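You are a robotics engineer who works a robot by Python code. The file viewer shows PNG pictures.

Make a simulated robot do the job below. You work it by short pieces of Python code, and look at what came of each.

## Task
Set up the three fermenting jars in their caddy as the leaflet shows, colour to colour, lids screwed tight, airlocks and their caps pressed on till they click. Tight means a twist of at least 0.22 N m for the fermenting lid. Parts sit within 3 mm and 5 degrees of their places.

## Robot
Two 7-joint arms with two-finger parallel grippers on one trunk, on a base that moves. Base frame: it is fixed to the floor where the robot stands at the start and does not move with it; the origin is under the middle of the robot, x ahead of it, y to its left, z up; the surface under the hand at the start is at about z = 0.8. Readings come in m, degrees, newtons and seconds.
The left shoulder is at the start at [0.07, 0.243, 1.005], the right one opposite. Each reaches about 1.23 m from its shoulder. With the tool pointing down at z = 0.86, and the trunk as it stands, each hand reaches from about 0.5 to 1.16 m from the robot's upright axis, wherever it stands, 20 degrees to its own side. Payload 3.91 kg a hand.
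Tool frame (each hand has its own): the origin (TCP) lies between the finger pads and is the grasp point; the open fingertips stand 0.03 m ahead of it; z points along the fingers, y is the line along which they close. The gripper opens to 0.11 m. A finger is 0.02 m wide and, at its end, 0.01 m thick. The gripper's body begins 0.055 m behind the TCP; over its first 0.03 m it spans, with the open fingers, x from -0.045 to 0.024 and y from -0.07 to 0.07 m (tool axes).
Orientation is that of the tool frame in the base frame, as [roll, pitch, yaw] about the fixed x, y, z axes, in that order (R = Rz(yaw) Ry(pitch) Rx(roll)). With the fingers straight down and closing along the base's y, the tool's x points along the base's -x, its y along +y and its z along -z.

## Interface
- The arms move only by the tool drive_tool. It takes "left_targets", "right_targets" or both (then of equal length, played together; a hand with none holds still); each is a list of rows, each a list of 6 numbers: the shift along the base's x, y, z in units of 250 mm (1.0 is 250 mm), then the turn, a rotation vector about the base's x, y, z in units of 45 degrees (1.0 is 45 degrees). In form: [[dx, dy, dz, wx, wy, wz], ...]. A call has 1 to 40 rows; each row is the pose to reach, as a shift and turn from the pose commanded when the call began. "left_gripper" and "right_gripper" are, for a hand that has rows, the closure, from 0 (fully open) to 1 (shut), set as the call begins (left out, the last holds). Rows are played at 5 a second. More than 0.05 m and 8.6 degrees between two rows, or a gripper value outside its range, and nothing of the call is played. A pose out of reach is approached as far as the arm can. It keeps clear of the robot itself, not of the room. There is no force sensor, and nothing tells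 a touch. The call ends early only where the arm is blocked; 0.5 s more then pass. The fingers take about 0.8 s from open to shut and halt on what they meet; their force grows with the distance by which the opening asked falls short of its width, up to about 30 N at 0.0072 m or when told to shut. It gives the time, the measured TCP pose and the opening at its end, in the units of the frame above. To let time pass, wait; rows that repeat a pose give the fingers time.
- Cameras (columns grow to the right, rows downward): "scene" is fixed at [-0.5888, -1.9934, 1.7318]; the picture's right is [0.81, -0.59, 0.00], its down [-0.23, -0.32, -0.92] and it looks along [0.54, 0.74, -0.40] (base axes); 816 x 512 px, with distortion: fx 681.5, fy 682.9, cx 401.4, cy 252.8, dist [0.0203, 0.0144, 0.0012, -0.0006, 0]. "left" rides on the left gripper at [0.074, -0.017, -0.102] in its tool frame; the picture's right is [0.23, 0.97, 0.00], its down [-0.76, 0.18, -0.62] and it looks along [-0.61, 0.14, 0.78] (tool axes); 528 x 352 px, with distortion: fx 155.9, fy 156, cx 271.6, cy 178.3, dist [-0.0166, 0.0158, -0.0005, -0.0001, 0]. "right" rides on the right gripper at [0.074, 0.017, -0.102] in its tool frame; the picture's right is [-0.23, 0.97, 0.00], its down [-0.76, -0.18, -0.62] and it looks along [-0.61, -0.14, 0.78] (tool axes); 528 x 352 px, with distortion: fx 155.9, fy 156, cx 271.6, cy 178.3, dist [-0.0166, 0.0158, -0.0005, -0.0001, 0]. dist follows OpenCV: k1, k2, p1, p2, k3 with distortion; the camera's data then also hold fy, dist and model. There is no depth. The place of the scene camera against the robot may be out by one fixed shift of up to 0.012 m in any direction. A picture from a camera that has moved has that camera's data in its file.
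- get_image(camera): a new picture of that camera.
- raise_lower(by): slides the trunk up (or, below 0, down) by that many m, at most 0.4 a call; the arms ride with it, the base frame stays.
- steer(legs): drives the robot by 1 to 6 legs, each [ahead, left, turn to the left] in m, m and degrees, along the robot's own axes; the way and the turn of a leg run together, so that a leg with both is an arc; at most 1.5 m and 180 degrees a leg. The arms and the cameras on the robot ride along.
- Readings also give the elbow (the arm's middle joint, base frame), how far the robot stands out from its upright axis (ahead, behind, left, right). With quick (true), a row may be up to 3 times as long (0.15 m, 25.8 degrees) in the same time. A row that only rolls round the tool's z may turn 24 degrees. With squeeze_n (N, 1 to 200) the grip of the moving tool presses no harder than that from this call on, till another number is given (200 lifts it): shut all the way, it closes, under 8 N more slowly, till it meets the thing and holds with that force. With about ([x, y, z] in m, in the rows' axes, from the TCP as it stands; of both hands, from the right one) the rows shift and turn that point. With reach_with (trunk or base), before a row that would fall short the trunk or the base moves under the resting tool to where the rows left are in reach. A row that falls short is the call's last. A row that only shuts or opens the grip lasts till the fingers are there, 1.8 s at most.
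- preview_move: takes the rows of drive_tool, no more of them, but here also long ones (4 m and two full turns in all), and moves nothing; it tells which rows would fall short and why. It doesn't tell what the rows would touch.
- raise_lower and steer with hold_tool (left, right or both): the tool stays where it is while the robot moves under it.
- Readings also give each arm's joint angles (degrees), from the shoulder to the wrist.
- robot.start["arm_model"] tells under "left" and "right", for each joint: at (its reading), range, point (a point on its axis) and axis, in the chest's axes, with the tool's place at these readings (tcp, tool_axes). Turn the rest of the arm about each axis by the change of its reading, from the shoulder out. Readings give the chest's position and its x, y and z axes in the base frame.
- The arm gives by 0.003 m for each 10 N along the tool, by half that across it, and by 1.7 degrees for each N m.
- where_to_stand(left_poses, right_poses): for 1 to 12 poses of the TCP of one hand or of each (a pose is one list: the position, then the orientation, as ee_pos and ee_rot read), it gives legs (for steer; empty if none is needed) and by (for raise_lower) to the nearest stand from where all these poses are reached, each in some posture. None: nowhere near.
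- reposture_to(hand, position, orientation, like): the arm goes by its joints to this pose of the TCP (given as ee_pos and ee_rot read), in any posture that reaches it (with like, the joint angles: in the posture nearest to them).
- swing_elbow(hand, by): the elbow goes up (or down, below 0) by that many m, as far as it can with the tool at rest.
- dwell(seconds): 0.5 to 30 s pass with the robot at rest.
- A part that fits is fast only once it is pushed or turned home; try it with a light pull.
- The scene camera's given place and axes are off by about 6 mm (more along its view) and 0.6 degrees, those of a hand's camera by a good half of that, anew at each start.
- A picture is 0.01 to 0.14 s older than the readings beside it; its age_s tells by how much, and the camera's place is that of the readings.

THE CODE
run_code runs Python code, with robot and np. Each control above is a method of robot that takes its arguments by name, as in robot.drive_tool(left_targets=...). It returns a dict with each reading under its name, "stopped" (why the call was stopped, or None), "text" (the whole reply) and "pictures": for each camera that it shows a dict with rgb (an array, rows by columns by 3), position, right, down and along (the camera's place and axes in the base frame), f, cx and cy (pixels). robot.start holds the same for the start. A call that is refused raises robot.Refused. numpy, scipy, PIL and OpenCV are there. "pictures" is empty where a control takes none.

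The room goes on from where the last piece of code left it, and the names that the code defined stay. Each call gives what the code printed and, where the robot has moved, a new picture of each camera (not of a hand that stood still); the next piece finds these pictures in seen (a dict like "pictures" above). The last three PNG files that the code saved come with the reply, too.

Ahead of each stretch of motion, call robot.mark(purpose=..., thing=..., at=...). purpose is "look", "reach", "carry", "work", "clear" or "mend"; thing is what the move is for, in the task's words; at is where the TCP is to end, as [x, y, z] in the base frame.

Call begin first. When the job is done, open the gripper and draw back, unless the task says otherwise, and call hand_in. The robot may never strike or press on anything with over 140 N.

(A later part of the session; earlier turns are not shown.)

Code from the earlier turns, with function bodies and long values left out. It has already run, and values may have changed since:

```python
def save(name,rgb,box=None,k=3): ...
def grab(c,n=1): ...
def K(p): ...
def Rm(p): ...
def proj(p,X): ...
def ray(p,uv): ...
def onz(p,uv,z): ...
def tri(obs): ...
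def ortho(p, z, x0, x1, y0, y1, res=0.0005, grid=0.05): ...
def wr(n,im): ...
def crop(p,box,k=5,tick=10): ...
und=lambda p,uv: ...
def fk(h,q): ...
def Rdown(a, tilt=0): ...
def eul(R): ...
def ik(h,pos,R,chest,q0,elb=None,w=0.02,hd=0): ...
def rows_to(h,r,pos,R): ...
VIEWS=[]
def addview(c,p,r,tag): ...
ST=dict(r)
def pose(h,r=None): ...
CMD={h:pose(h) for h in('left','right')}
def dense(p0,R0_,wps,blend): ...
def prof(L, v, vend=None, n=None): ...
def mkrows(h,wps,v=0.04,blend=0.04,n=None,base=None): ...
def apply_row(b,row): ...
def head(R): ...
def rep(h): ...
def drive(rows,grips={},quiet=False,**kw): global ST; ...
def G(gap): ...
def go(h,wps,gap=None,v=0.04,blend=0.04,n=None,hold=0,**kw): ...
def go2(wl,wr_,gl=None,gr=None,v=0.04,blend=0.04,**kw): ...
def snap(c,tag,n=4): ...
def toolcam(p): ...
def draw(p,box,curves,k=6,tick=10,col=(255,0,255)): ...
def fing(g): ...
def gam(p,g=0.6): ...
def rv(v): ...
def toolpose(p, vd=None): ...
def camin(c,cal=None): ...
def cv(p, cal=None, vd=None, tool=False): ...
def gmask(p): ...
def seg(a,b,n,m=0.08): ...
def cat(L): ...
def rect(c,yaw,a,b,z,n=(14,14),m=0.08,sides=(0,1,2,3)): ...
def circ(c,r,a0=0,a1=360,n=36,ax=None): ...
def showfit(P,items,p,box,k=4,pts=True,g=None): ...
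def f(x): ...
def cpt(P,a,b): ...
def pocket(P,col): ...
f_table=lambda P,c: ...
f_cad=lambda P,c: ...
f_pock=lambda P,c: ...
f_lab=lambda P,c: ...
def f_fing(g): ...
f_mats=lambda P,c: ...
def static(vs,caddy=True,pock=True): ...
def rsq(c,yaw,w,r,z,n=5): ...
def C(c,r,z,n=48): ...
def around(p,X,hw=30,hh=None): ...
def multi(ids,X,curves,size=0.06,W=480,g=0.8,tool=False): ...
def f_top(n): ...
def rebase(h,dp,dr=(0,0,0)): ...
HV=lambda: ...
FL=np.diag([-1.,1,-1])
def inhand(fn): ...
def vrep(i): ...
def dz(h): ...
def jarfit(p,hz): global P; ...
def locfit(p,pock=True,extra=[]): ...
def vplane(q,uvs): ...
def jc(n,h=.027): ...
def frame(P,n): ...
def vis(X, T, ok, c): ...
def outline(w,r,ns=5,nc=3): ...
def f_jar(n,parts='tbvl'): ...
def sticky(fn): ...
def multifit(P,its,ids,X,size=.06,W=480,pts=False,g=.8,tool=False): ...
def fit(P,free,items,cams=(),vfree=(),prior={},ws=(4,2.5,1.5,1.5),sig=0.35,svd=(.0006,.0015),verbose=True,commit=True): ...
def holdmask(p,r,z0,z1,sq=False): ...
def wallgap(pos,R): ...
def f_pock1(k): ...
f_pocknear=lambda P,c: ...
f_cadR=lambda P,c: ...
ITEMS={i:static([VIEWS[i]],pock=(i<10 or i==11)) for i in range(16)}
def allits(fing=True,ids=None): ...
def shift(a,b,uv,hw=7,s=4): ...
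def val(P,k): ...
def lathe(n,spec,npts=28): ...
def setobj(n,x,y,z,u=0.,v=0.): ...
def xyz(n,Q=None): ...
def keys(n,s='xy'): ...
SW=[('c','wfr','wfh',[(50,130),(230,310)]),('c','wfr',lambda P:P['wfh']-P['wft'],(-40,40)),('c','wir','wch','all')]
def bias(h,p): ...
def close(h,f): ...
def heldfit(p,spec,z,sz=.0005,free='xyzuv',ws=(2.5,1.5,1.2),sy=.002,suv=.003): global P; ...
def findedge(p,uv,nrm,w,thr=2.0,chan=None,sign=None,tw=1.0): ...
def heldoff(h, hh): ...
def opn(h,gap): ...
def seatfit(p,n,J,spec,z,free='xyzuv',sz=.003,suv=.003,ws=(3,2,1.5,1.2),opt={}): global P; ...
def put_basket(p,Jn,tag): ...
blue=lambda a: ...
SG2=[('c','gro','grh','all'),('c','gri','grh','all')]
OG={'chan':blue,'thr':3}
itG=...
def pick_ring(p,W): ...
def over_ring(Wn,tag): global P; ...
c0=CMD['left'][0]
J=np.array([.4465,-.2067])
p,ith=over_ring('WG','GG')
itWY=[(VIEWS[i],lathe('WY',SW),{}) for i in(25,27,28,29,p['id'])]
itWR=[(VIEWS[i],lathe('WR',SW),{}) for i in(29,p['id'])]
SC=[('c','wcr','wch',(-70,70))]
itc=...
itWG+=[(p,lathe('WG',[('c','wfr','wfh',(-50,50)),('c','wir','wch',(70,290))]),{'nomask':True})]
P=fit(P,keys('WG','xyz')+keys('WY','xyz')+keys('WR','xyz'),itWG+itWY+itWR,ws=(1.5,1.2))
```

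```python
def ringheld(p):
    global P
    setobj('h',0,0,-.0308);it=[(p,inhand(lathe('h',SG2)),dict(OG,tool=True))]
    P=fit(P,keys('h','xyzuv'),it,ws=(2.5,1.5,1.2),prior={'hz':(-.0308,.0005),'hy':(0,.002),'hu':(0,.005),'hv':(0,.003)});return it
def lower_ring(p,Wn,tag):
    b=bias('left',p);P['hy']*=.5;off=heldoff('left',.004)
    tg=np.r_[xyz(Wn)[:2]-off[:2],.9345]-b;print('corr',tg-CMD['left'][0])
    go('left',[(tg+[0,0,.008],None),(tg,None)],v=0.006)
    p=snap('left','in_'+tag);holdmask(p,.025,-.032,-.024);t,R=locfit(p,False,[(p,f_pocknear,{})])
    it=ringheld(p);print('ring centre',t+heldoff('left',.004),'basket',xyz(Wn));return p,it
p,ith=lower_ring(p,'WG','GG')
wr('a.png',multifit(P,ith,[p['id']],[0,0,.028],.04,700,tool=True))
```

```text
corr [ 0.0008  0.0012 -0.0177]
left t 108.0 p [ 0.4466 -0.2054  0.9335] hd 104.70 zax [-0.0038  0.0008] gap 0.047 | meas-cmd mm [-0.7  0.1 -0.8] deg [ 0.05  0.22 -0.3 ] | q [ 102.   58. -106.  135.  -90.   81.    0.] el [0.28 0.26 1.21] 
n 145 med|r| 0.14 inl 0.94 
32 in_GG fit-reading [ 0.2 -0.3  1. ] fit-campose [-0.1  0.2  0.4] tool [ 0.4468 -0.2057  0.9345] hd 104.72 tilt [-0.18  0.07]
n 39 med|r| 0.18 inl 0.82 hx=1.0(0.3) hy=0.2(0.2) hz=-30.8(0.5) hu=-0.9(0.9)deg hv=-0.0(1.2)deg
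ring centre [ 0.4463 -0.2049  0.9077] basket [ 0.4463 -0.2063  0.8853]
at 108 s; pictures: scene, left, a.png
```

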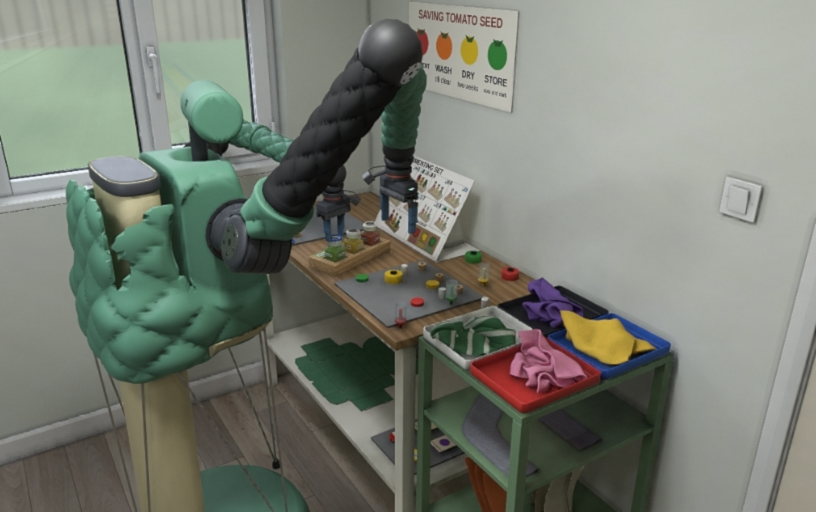

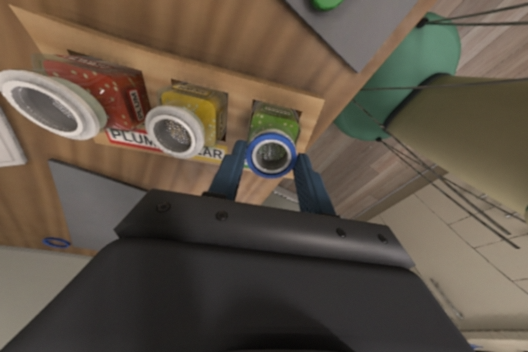

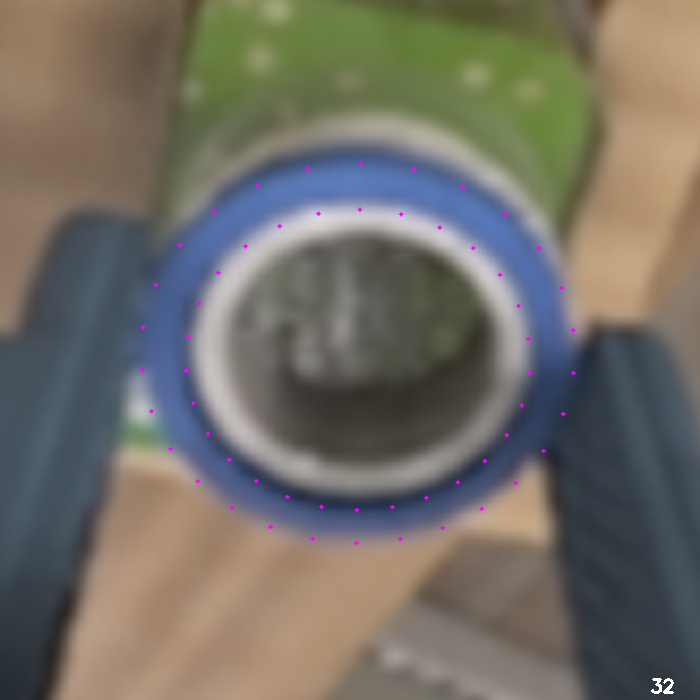

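```python
def rel_ring(Wn,tag):
    robot.mark(purpose='clear',thing='sealing ring',at=list(CMD['left'][0]+[0,0,.035]))
    opn('left',.068)
    p=snap('left','rel_'+tag);locfit(p,False,[(p,f_pocknear,{})])
    it=seatfit(p,tag,xyz(Wn),SG2,.9035,'xyzuv',opt=OG,suv=.005);return p,it
def pre_ring(n,hd,via):
    global P
    c0=CMD['left'][0];W=xyz(n)
    robot.mark(purpose='reach',thing='sealing ring',at=list(W+[0,0,.0305]))
    go('left',[(c0+[0,0,.03],None),via,(W+[0,0,.105],Rdown(hd)),(W+[0,0,.062],None)],blend=0.035)
    p=snap('left','pre_'+n);ITEMS[p['id']]=static([p],caddy=False);locfit(p)
    it=[(p,lathe(n,SG2),OG)];P=fit(P,keys(n,'xy'),it,ws=(3,2,1.5,1.2));return p,it
pr,itGG=rel_ring('WG','GG')
assert abs(P['GGu'])<.008 and abs(P['GGv'])<.008
P['G1z']=P['zm']
p,it=pre_ring('G1',100,([.425,-.08,.96],Rdown(102)))
wr('a.png',np.hstack([multifit(P,itGG,[pr['id']],xyz('GG'),.04,700),multifit(P,it,[p['id']],xyz('G1'),.07,700)]))
```

```text
n 156 med|r| 0.14 inl 0.90 
33 rel_GG fit-reading [ 1.4 -0.3 -0.1] fit-campose [ 0.3 -0.2  0.8] tool [ 0.4468 -0.2064  0.935 ] hd 104.73 tilt [-0.23  0.03]
n 52 med|r| 0.44 inl 0.58 GGx=446.2(0.3) GGy=-205.4(0.6) GGz=903.1(1.0) GGu=-0.1(1.3)deg GGv=-0.1(1.2)deg
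left t 111.5 p [0.4159 0.0724 0.8691] hd 100.10 zax [-0.0006  0.0034] gap 0.0678 | meas-cmd mm [ 0.   0.4 -0.4] deg [0.2  0.03 0.1 ] | q [  95.   89. -107.  129.  -98.   81.  -39.] el [0.01 0.36 1.15] 
n 36 med|r| 0.13 inl 0.92 
34 pre_G1 fit-reading [-0.7  0.   0.6] fit-campose [-0.3  0.1 -0.6] tool [0.4152 0.0724 0.8697] hd 100.10 tilt [-0.07  0.11]
n 56 med|r| 0.15 inl 0.98 G1x=416.5(0.2) G1y=72.1(0.2)
at 111 s; pictures: scene, left, a.png
```

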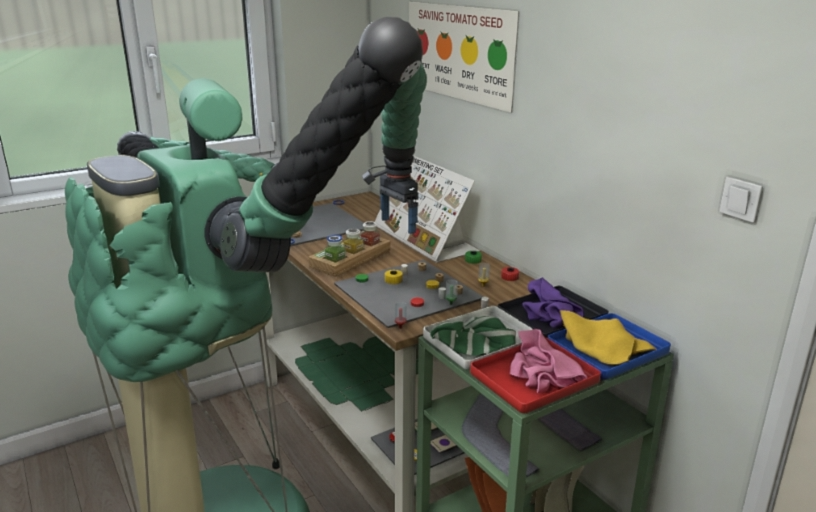

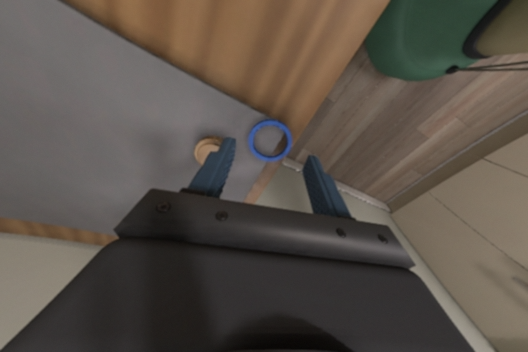

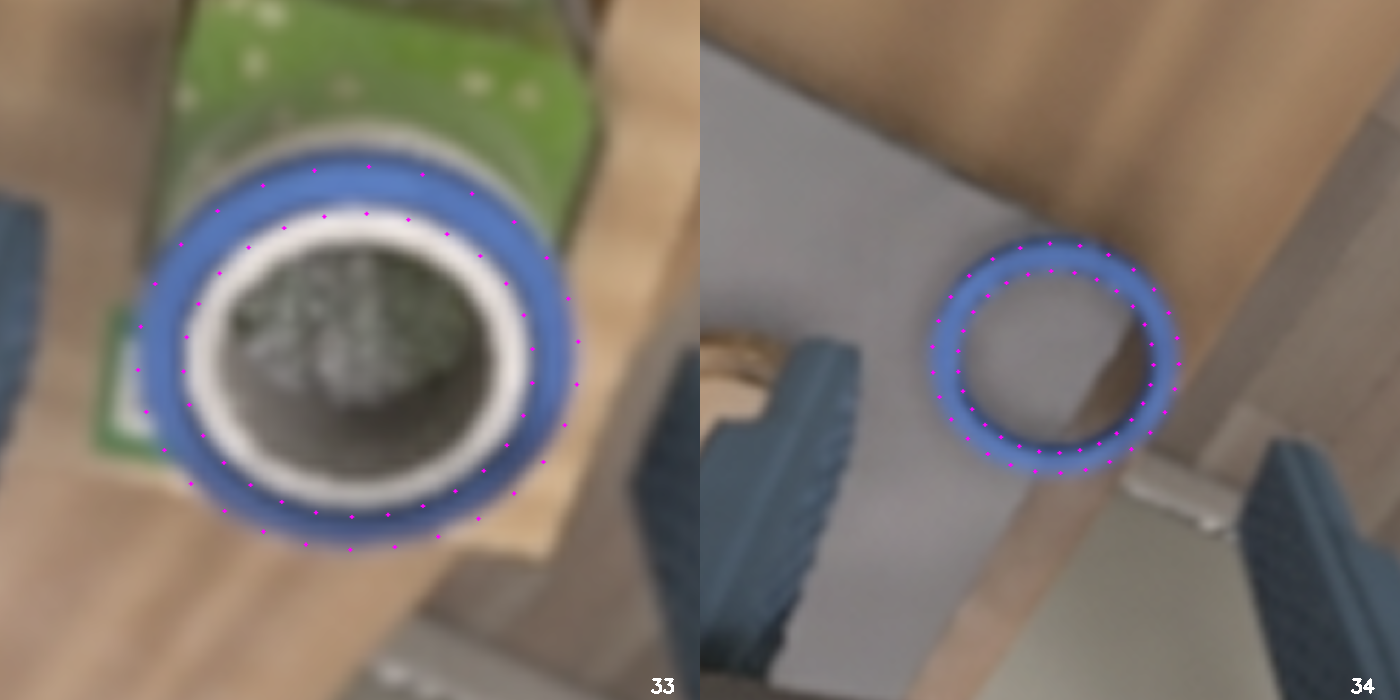

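```python
def pick_ring(p,W,hd,gap=None):
    b=bias('left',p)
    go('left',[(W+[0,0,.0308]-b,Rdown(hd))],v=0.016,gap=gap)
    close('left',10)
    assert .044<ST['left_finger_gap']<.050
pick_ring(p,xyz('G1')+[-.0002,0,0],90,.060)
robot.mark(purpose='carry',thing='sealing ring',at=[P['WYx'],P['WYy'],0.935])
c0=CMD['left'][0];J=xyz('WY')[:2]
go('left',[(c0+[0,0,.06],None),([J[0]-.03,J[1]+.11,.972],Rdown(105)),([*J,.972],None),([*J,.952],None)],blend=0.04)
p,ith=over_ring('WY','GY')
assert abs(P['hx'])<.003 and abs(P['hu'])<.009
p,ith=lower_ring(p,'WY','GY')
itGG+=[(VIEWS[i],lathe('GG',SG2),OG) for i in(p['id']-1,p['id'])]
P=fit(P,keys('GG','xyzuv'),itGG,ws=(2,1.5,1.2))
wr('a.png',np.hstack([multifit(P,ith,[p['id']],[0,0,.028],.04,700,tool=True),multifit(P,itGG,[p['id']],xyz('GG'),.04,700)]))
```

```text
left t 112.9 p [0.4164 0.072  0.8375] hd 89.80 zax [-0.0035  0.    ] gap 0.06 | meas-cmd mm [-0.6  0.3 -0.5] deg [ 0.   0.2 -0.2] | q [  92.   88. -108.  128. -100.   78.  -49.] el [0.02 0.36 1.15] 
left t 114.5 p [0.4176 0.0713 0.8385] hd 89.80 zax [-0.0035  0.    ] gap 0.0469 | meas-cmd mm [ 0.6 -0.4  0.5] deg [ 0.   0.2 -0.2] | q [  92.   88. -108.  128. -100.   78.  -49.] el [0.02 0.36 1.15] 
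left t 117.3 p [ 0.5316 -0.1837  0.9526] hd 104.90 zax [-0.0046 -0.003 ] gap 0.0468 | meas-cmd mm [-0.3 -0.3  0.6] deg [-0.17  0.26 -0.1 ] | q [ 103.   56. -106.  124.  -87.   82.   -9.] el [0.29 0.26 1.22] 
n 119 med|r| 0.13 inl 0.93 
35 pre_GY fit-reading [-0.3 -0.  -0.3] fit-campose [ 0.5 -1.   0.8] tool [ 0.5313 -0.1837  0.9523] hd 104.91 tilt [-0.24 -0.1 ]
n 36 med|r| 0.24 inl 0.81 hx=1.2(0.3) hy=0.2(0.3) hz=-30.8(0.5) hu=-1.5(0.9)deg hv=0.3(1.2)deg
corr [ 0.001  -0.0008 -0.0178]
left t 118.4 p [ 0.534  -0.1848  0.9369] hd 104.90 zax [-0.0063 -0.0035] gap 0.0469 | meas-cmd mm [ 1.1 -0.6  2.7] deg [-0.2   0.36 -0.1 ] | q [ 102.   56. -106.  124.  -88.   81.   -9.] el [0.29 0.25 1.21] 
n 115 med|r| 0.12 inl 0.91 
36 in_GY fit-reading [-0.9  1.1  0.2] fit-campose [ 0.5 -1.3 -0.6] tool [ 0.5331 -0.1837  0.9371] hd 104.89 tilt [-0.28 -0.16]
n 39 med|r| 0.11 inl 0.95 hx=1.4(0.3) hy=0.1(0.2) hz=-30.8(0.5) hu=-0.7(0.9)deg hv=1.1(1.1)deg
ring centre [ 0.5326 -0.1824  0.9102] basket [ 0.5319 -0.1834  0.8854]
n 156 med|r| 0.37 inl 0.62 GGx=445.8(0.2) GGy=-205.1(0.2) GGz=902.1(0.3) GGu=0.6(0.5)deg GGv=-0.1(0.6)deg
at 118 s; pictures: scene, left, a.png
```

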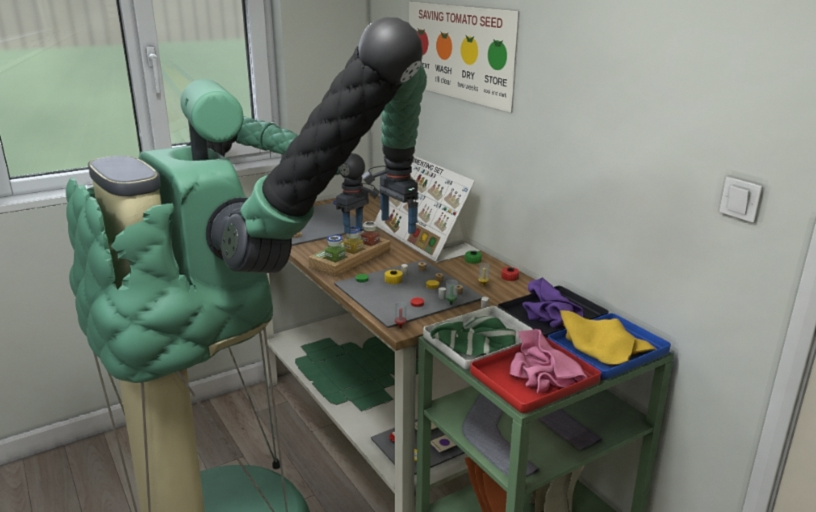

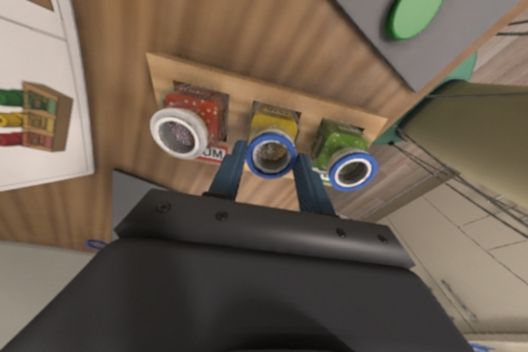

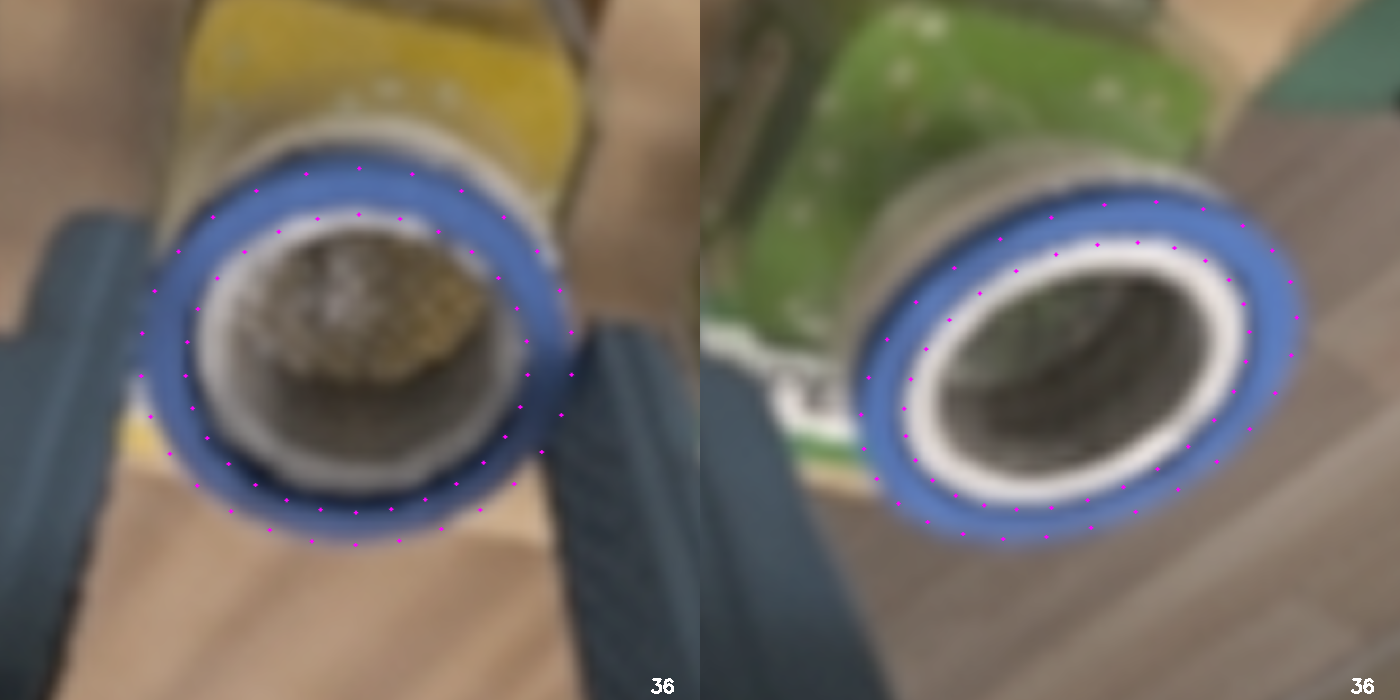

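```python
P['grh']=.0043
setobj('h',0,0,-.0294);ith=[(p,inhand(lathe('h',SG2)),dict(OG,tool=True))]
P=fit(P,keys('h','xy'),ith,ws=(2,1.5,1.2))
t,R=toolpose(p);rc=t+R@(FL@xyz('h'));print('ring',rc)
setobj('T',*xyz('WY'));itT=[(p,lathe('T',[('c','wir','wch',(20,340))]),{'nomask':True,'thr':2}),(p,lathe('T',[('c','wcr','wch',(110,250))]),{'nomask':True,'thr':2})]
P=fit(P,keys('T','xy'),itT,ws=(1.5,1.2));print('collar-ring',xyz('T')-rc)
wr('a.png',np.hstack([multifit(P,ith+itT,[p['id']],xyz('WY')+[0,0,.024],.033,800,True,.6),multifit(P,[],[p['id']],xyz('WY')+[0,0,.024],.033,800,False,.6)]))
```

```text
n 39 med|r| 0.20 inl 0.92 hx=1.4(0.2) hy=0.1(0.2)
ring [ 0.5326 -0.1825  0.9077]
n 35 med|r| 0.15 inl 1.00 Tx=532.2(0.2) Ty=-183.1(0.2)
collar-ring [-0.0004 -0.0007 -0.0223]
at 118 s; pictures: a.png
```

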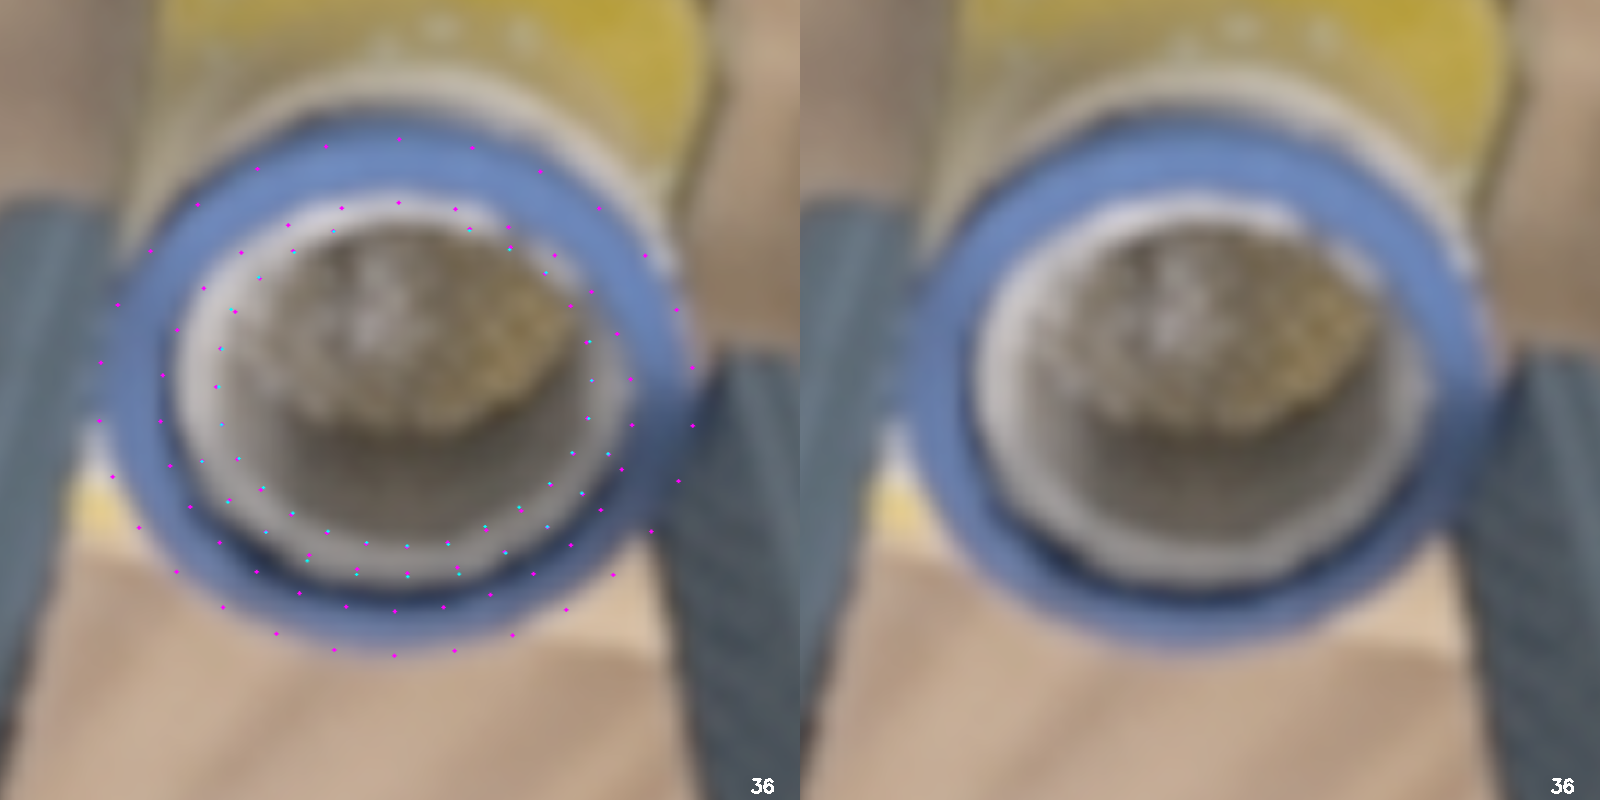

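```python
robot.mark(purpose='mend',thing='sealing ring',at=list(CMD['left'][0]+[-.0008,-.0005,0]))
c0=CMD['left'][0]
base=CMD['left']
def relrows(h,ds): return [[float(x)/.25 for x in d]+[0.,0.,0.] for d in ds]
drive({'left':relrows('left',[[0,0,.0025],[-.0008,-.0005,.0028],[-.0008,-.0005,.001],[-.0008,-.0005,-.0008]])})
p=snap('left','in2_GY');holdmask(p,.025,-.032,-.024);t,R=locfit(p,False,[(p,f_pocknear,{})])
wr('a.png',multifit(P,[],[p['id']],xyz('WY')+[0,0,.024],.033,700,False,.6))
```

```text
left t 119.5 p [ 0.5325 -0.1849  0.9336] hd 104.90 zax [-0.0063 -0.0035] gap 0.0468 | meas-cmd mm [ 0.4 -0.2  0.2] deg [-0.2   0.36 -0.1 ] | q [ 101.   56. -106.  124.  -89.   80.   -8.] el [0.3  0.25 1.21] 
n 117 med|r| 0.11 inl 0.90 
37 in2_GY fit-reading [0.1 0.4 0.6] fit-campose [-0.8 -0.1 -0.3] tool [ 0.5326 -0.1845  0.9342] hd 104.88 tilt [-0.26 -0.13]
at 120 s; pictures: scene, a.png
```

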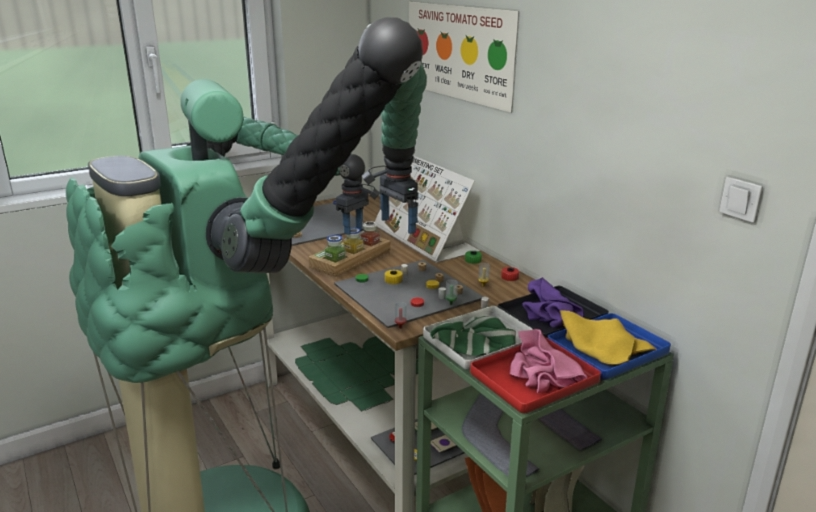

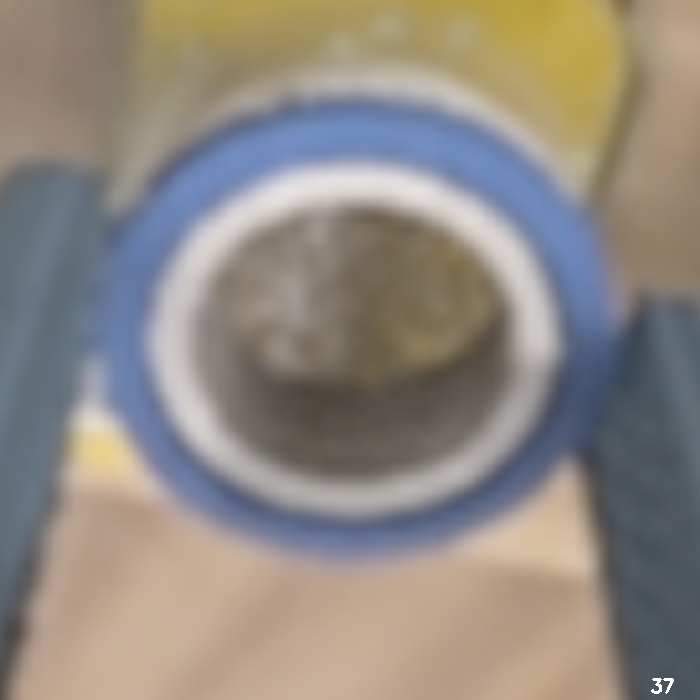

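```python
pr,itGY=rel_ring('WY','GY')
P['G3z']=.7998
print(wallgap(xyz('G3')+[0,0,.03],Rdown(65)))
p,it=pre_ring('G3',65,([.62,.12,.96],Rdown(90)))
wr('a.png',np.hstack([multifit(P,itGY,[pr['id']],xyz('GY'),.04,700),multifit(P,it,[p['id']],xyz('G3'),.07,700)]))
```

```text
n 121 med|r| 0.13 inl 0.86 
38 rel_GY fit-reading [-0.1  0.3  0.6] fit-campose [ 0.9 -0.2 -0.2] tool [ 0.5321 -0.1849  0.9339] hd 104.88 tilt [-0.19  0.09]
n 51 med|r| 0.38 inl 0.61 GYx=531.9(0.3) GYy=-182.7(0.6) GYz=904.1(1.0) GYu=0.5(1.3)deg GYv=0.1(1.2)deg
0.019656515707554223
left t 125.6 p [0.8015 0.3604 0.8632] hd 65.00 zax [-0.0062 -0.001 ] gap 0.0678 | meas-cmd mm [-0.2  1.7  1.4] deg [-0.05  0.36 -0.  ] | q [  91.   54. -105.   46.  -80.   79. -124.] el [0.31 0.24 1.15] 
n 26 med|r| 0.09 inl 1.00 
39 pre_G3 fit-reading [-1.1 -0.9  0.1] fit-campose [-1.2  0.2 -0.1] tool [0.8004 0.3595 0.8633] hd 65.00 tilt [-0.28  0.03]
n 56 med|r| 0.19 inl 0.86 G3x=800.8(0.2) G3y=358.1(0.2)
at 126 s; pictures: scene, left, a.png
```

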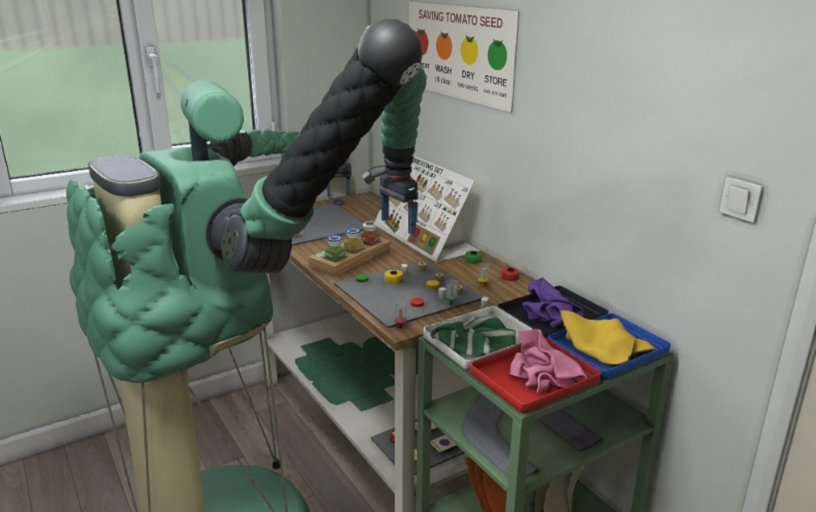

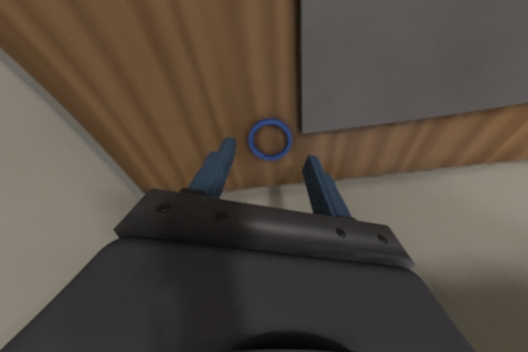

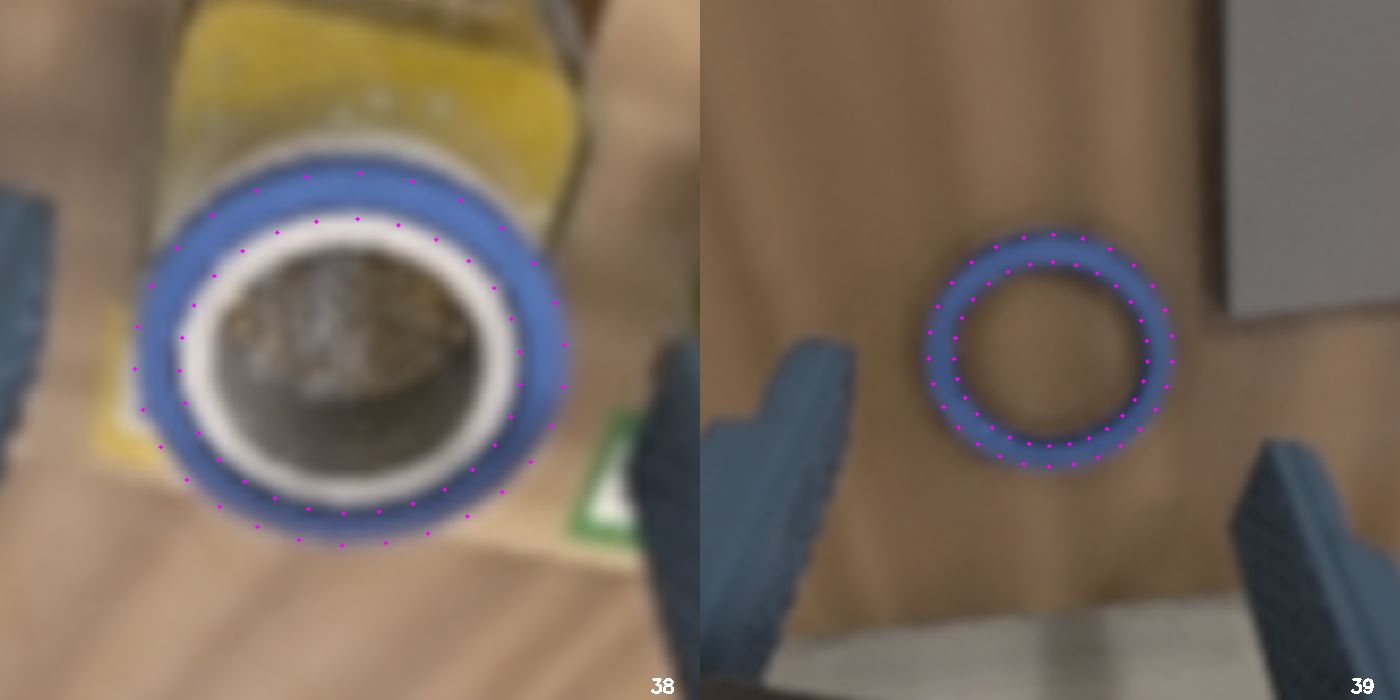

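```python
pick_ring(p,xyz('G3'),65,.062)
robot.mark(purpose='carry',thing='sealing ring',at=[P['WRx'],P['WRy'],0.935])
c0=CMD['left'][0];J=xyz('WR')[:2]
go('left',[(c0+[0,-.003,.05],None),([.66,.14,.95],Rdown(92)),([*J,.975],Rdown(105)),([*J,.9425],None)],blend=0.045)
p=snap('left','pre_GR');holdmask(p,.025,-.032,-.024)
ITEMS[p['id']]=static([p],pock=False)+[(p,f_pocknear,{})]
t,R=locfit(p,False,[(p,f_pocknear,{})])
setobj('h',0,0,-.0305);ith=[(p,inhand(lathe('h',SG2)),dict(OG,tool=True))]
P=fit(P,keys('h','xyuv'),ith,ws=(2.5,1.5,1.2),prior={'hu':(0,.003),'hv':(0,.003)})
rc=t+R@(FL@xyz('h'));print('ring',rc)
setobj('T',*xyz('WR'));itT=[(p,lathe('T',[('c','wir','wch',(70,290))]),{'nomask':True,'thr':2}),(p,lathe('T',[('c','wcr','wch',(110,250))]),{'nomask':True,'thr':2})]
P=fit(P,keys('T','xy'),itT,ws=(1.5,1.2));print('collar-ring',xyz('T')-rc,xyz('WR')-rc)
wr('a.png',multifit(P,ith+itT,[p['id']],xyz('WR')+[0,0,.026],.035,800,True,.6))
```

```text
left t 126.8 p [0.8015 0.3579 0.8296] hd 65.00 zax [-0.0062 -0.001 ] gap 0.0616 | meas-cmd mm [-0.6  0.6  0.5] deg [-0.05  0.36 -0.  ] | q [  88.   54. -105.   45.  -79.   77. -125.] el [0.32 0.24 1.13] 
left t 128.4 p [0.801  0.3579 0.8294] hd 64.90 zax [ 0. -0.] gap 0.047 | meas-cmd mm [-1.1  0.6  0.3] deg [-0.  -0.  -0.1] | q [  88.   54. -105.   46.  -79.   77. -124.] el [0.32 0.24 1.13] 
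left t 132.6 p [ 0.6151 -0.1618  0.9436] hd 105.00 zax [-0.0047  0.0042] gap 0.047 | meas-cmd mm [-0.2 -1.7  1.1] deg [0.24 0.27 0.  ] | q [ 103.   54. -107.  113.  -86.   81.  -17.] el [0.32 0.24 1.22] 
n 114 med|r| 0.12 inl 0.93 
40 pre_GR fit-reading [-0.6  1.6 -0.4] fit-campose [ 0.6 -1.3  0.2] tool [ 0.6145 -0.1602  0.9432] hd 105.04 tilt [-0.21  0.27]
n 40 med|r| 0.87 inl 0.40 hx=0.8(0.3) hy=0.4(0.3) hu=0.6(1.3)deg hv=0.0(1.4)deg
ring [ 0.6137 -0.1594  0.9127]
n 25 med|r| 0.20 inl 0.80 Tx=615.2(0.2) Ty=-160.0(0.2)
collar-ring [ 0.0015 -0.0007 -0.0274] [ 0.0016 -0.0007 -0.0274]
at 133 s; pictures: scene, left, a.png
```

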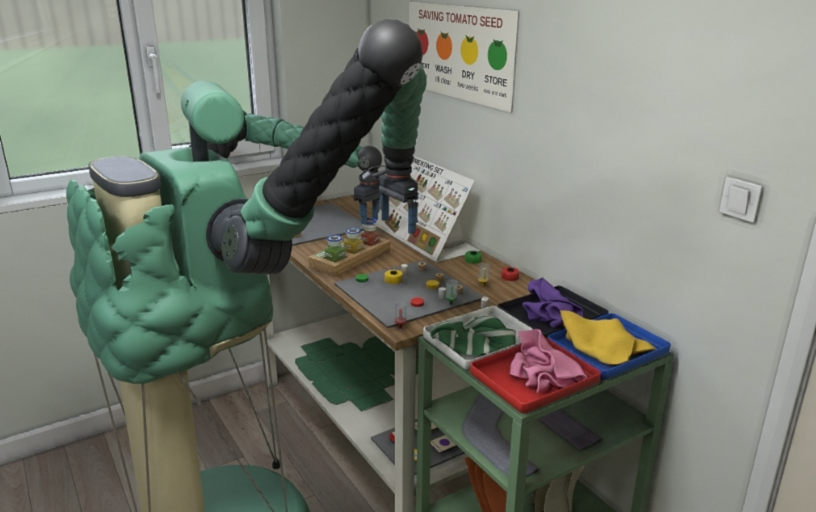

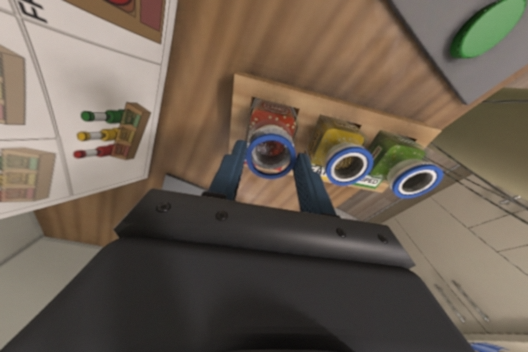

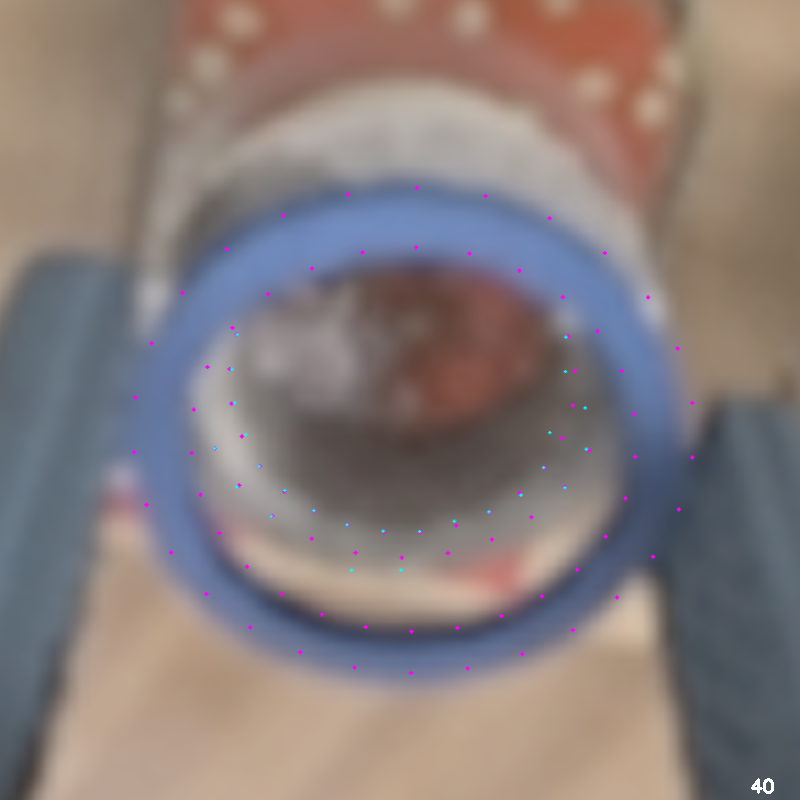

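```python
SG3=[('c','gro','grh',(115,245)),('c','gri','grh',(-65,65)),('c','gro',0.,(-50,50)),('c','gri',0.,(130,230))]
ims=[]
for i,z,W in((31,-.0294,'WG'),(32,-.0294,'WG'),(35,-.0294,'WY'),(36,-.0294,'WY'),(37,-.0294,'WY'),(40,-.0298,'WR')):
    v=VIEWS[i];setobj('h',.0015,0,z);ith=[(v,inhand(lathe('h',SG3,40)),dict(OG,tool=True))]
    P=fit(P,keys('h','xy'),ith,ws=(2,1.5,1.2))
    t,R=toolpose(v);rc=t+R@(FL@xyz('h'));print(i,'collar-ring',np.round((xyz(W)-rc)[:2]*1e3,2))
    if i in(36,40): ims.append(multifit(P,ith,[i],[0,0,.027],.033,700,True,.6,tool=True))
wr('a.png',np.hstack(ims))
```

```text
n 50 med|r| 0.25 inl 0.88 hx=0.4(0.1) hy=0.0(0.2)
31 collar-ring [0.77 1.07]
n 50 med|r| 0.17 inl 0.86 hx=0.8(0.1) hy=0.3(0.2)
32 collar-ring [ 0.09 -1.43]
n 47 med|r| 0.27 inl 0.85 hx=1.0(0.1) hy=-0.0(0.2)
35 collar-ring [ 1.02 -0.58]
n 50 med|r| 0.41 inl 0.66 hx=1.1(0.2) hy=0.3(0.2)
36 collar-ring [-0.56 -0.6 ]
n 50 med|r| 0.32 inl 0.78 hx=1.9(0.1) hy=0.1(0.2)
37 collar-ring [-0.04 -0.7 ]
n 48 med|r| 0.35 inl 0.69 hx=1.3(0.1) hy=0.1(0.2)
40 collar-ring [ 1.36 -1.31]
at 133 s; pictures: a.png
```

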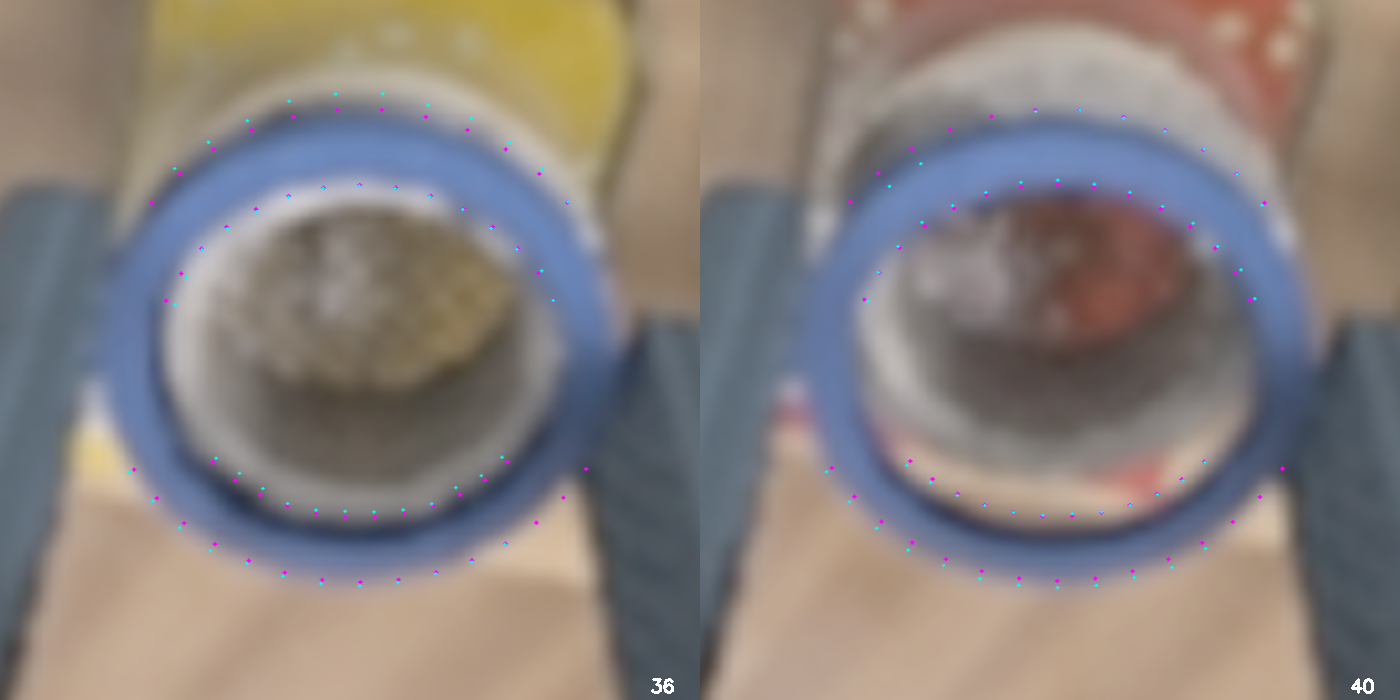

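```python
c0=CMD['left'][0];b=bias('left',p);tg=c0+[.0012,-.0003,0];tg[2]=.9338-b[2]
go('left',[(tg+[0,0,.006],None),(tg,None)],v=0.004)
p=snap('left','in_GR');holdmask(p,.025,-.032,-.024);t,R=locfit(p,False,[(p,f_pocknear,{})])
wr('a.png',multifit(P,[],[p['id']],xyz('WR')+[0,0,.024],.033,700,False,.6))
```

```text
left t 133.6 p [ 0.6157 -0.1603  0.9358] hd 105.00 zax [-0.0026  0.0029] gap 0.047 | meas-cmd mm [-0.8  0.1  2.7] deg [0.17 0.15 0.  ] | q [ 102.   53. -107.  113.  -87.   80.  -17.] el [0.32 0.24 1.21] 
n 110 med|r| 0.12 inl 0.93 
41 in_GR fit-reading [-0.2 -0.  -0.1] fit-campose [-0.6 -1.  -0.3] tool [ 0.6155 -0.1603  0.9357] hd 105.03 tilt [-0.15  0.18]
at 134 s; pictures: scene, left, a.png
```

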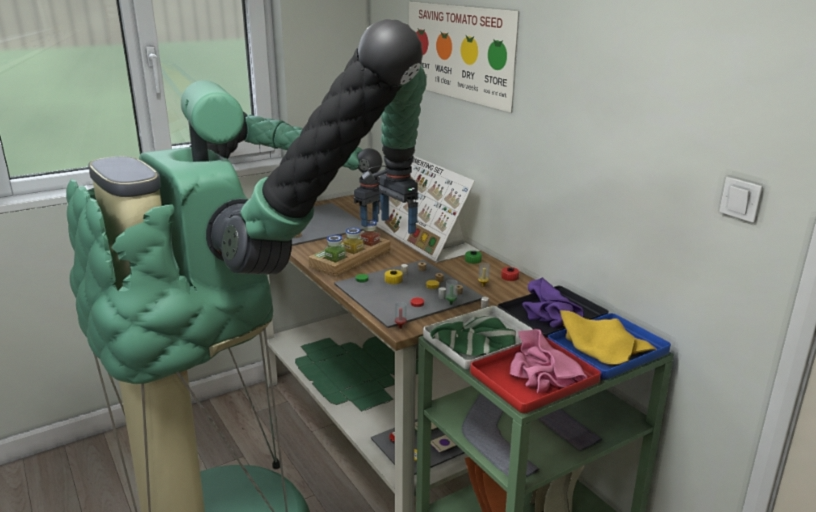

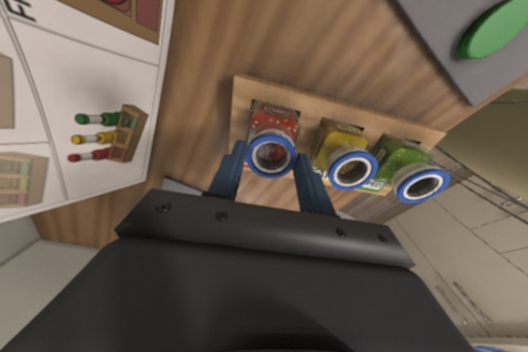

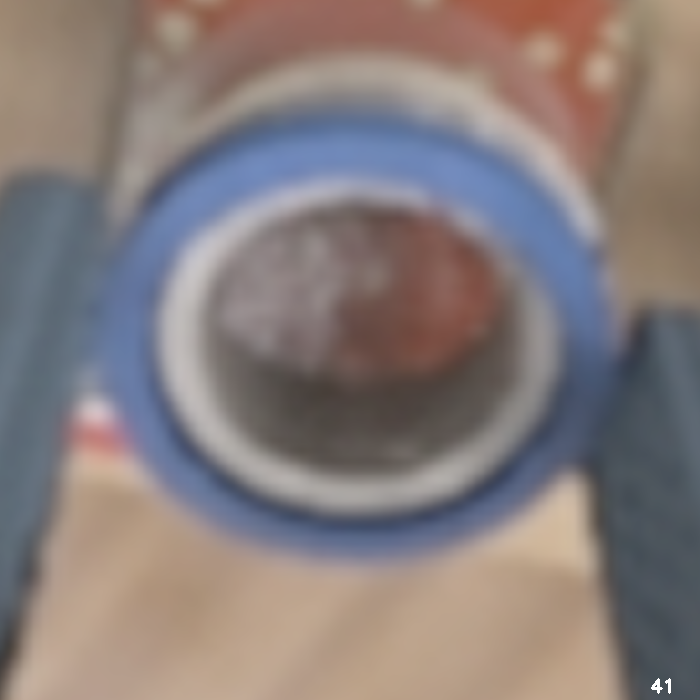

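```python
robot.mark(purpose='mend',thing='sealing ring',at=list(CMD['left'][0]+[.0002,-.001,0]))
drive({'left':relrows('left',[[0,0,.0018],[.0002,-.001,.0018],[.0002,-.001,.0005],[.0002,-.001,-.0008]])})
p=snap('left','in2_GR');holdmask(p,.025,-.032,-.024);t,R=locfit(p,False,[(p,f_pocknear,{})])
wr('a.png',multifit(P,[],[p['id']],xyz('WR')+[0,0,.024],.033,700,False,.6))
```

```text
left t 135.1 p [ 0.6158 -0.1613  0.9346] hd 105.10 zax [-0.003   0.0046] gap 0.047 | meas-cmd mm [-0.9  0.1  2.3] deg [0.26 0.17 0.1 ] | q [ 102.   53. -107.  113.  -87.   80.  -17.] el [0.32 0.23 1.21] 
n 109 med|r| 0.12 inl 0.94 
42 in2_GR fit-reading [ 0.3  0.2 -0.7] fit-campose [-0.4  0.1  0.2] tool [ 0.6161 -0.1611  0.9339] hd 105.06 tilt [-0.17  0.21]
at 135 s; pictures: scene, a.png
```

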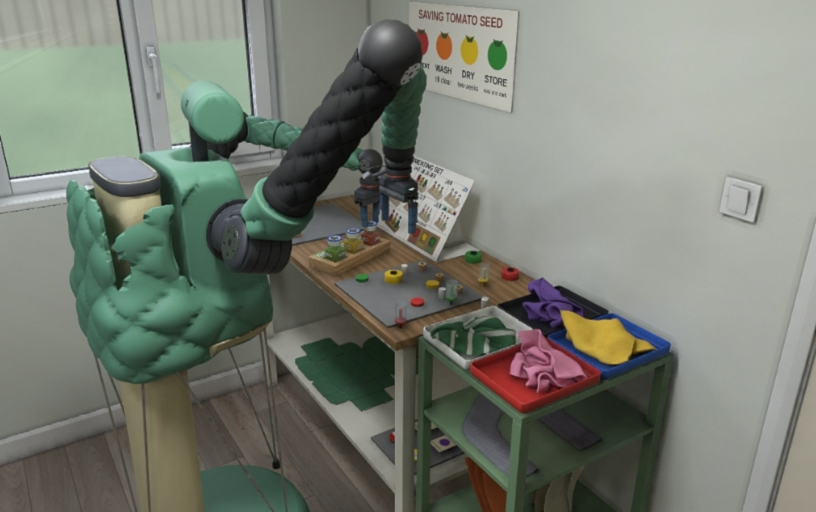

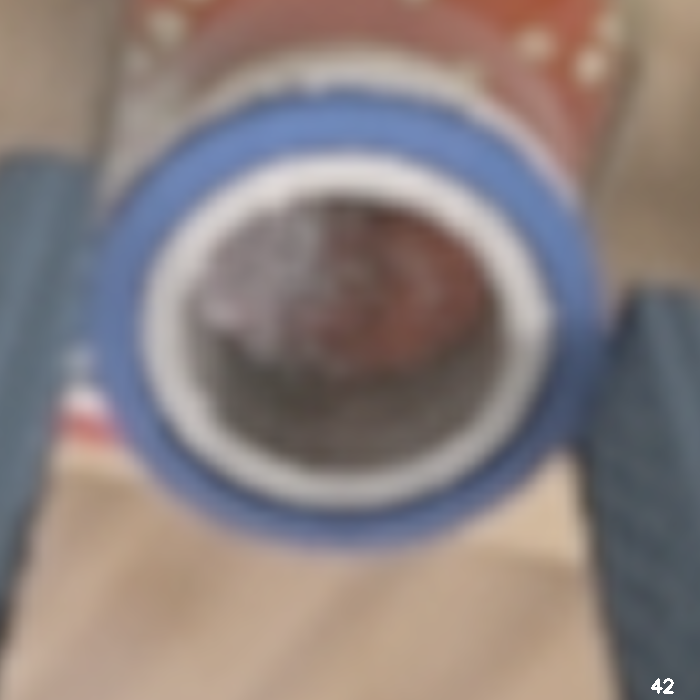

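```python
pr,itGR=rel_ring('WR','GR')
c0=CMD['left'][0]
robot.mark(purpose='clear',thing='sealing ring',at=[.43,.03,1.03])
go('left',[(c0+[0,0,.04],None),([.53,-.03,1.02],Rdown(60)),([.43,.03,1.03],Rdown(-10,8))],blend=0.04)
p=snap('left','park');ITEMS[p['id']]=static([p],pock=False);locfit(p,False)
SR=[('c','gro','grh',(115,245)),('c','wir','grh','all')]
its=[]
for n,W,ids in(('GG','WG',(33,35,36,38,40,42)),('GY','WY',(38,40,41,42,pr['id'])),('GR','WR',(pr['id'],))):
    setobj(n,*xyz(W)[:2],.9035);its+=[(VIEWS[i],lathe(n,SG3,40),OG) for i in ids+(p['id'],)]
P=fit(P,keys('GG','xyzuv')+keys('GY','xyzuv')+keys('GR','xyzuv'),its,ws=(2,1.5,1.2))
wr('a.png',crop(gam(p,.8),(0,0,300,200),5,20))
```

```text
n 112 med|r| 0.11 inl 0.88 
43 rel_GR fit-reading [0.3 0.1 0.3] fit-campose [-0.8 -0.4 -0.5] tool [ 0.6168 -0.1612  0.9318] hd 105.04 tilt [-0.25  0.2 ]
n 48 med|r| 0.38 inl 0.60 GRx=614.3(0.4) GRy=-160.4(0.7) GRz=903.6(1.1) GRu=1.0(1.3)deg GRv=0.9(1.3)deg
left t 140.4 p [0.4293 0.0307 1.0299] hd -10.10 zax [ 0.1364 -0.0278] gap 0.0681 | meas-cmd mm [-0.7  0.7 -0.1] deg [-0.2   0.03 -0.13] | q [ 108.   88.  -99.  134.  -89.   89. -144.] el [0.02 0.36 1.17] 
n 212 med|r| 0.14 inl 0.88 
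44 park fit-reading [ 0.1 -0.8 -0.3] fit-campose [ 0.4 -0.1 -0.3] tool [0.4294 0.0299 1.0296] hd -9.97 tilt [ 7.86 -1.45]
n 724 med|r| 0.33 inl 0.74 GGx=446.5(0.1) GGy=-205.3(0.1) GGz=904.5(0.1) GGu=0.8(0.2)deg GGv=-0.7(0.3)deg GYx=532.1(0.1) GYy=-183.2(0.1) GYz=904.9(0.2) GYu=0.6(0.3)deg GYv=-0.4(0.4)deg GRx=614.4(0.5) GRy=-160.7(0.9) GRz=904.2(1.6) GRu=1.3(1.4)deg GRv=0.5(1.5)deg
at 140 s; pictures: scene, left, a.png
```

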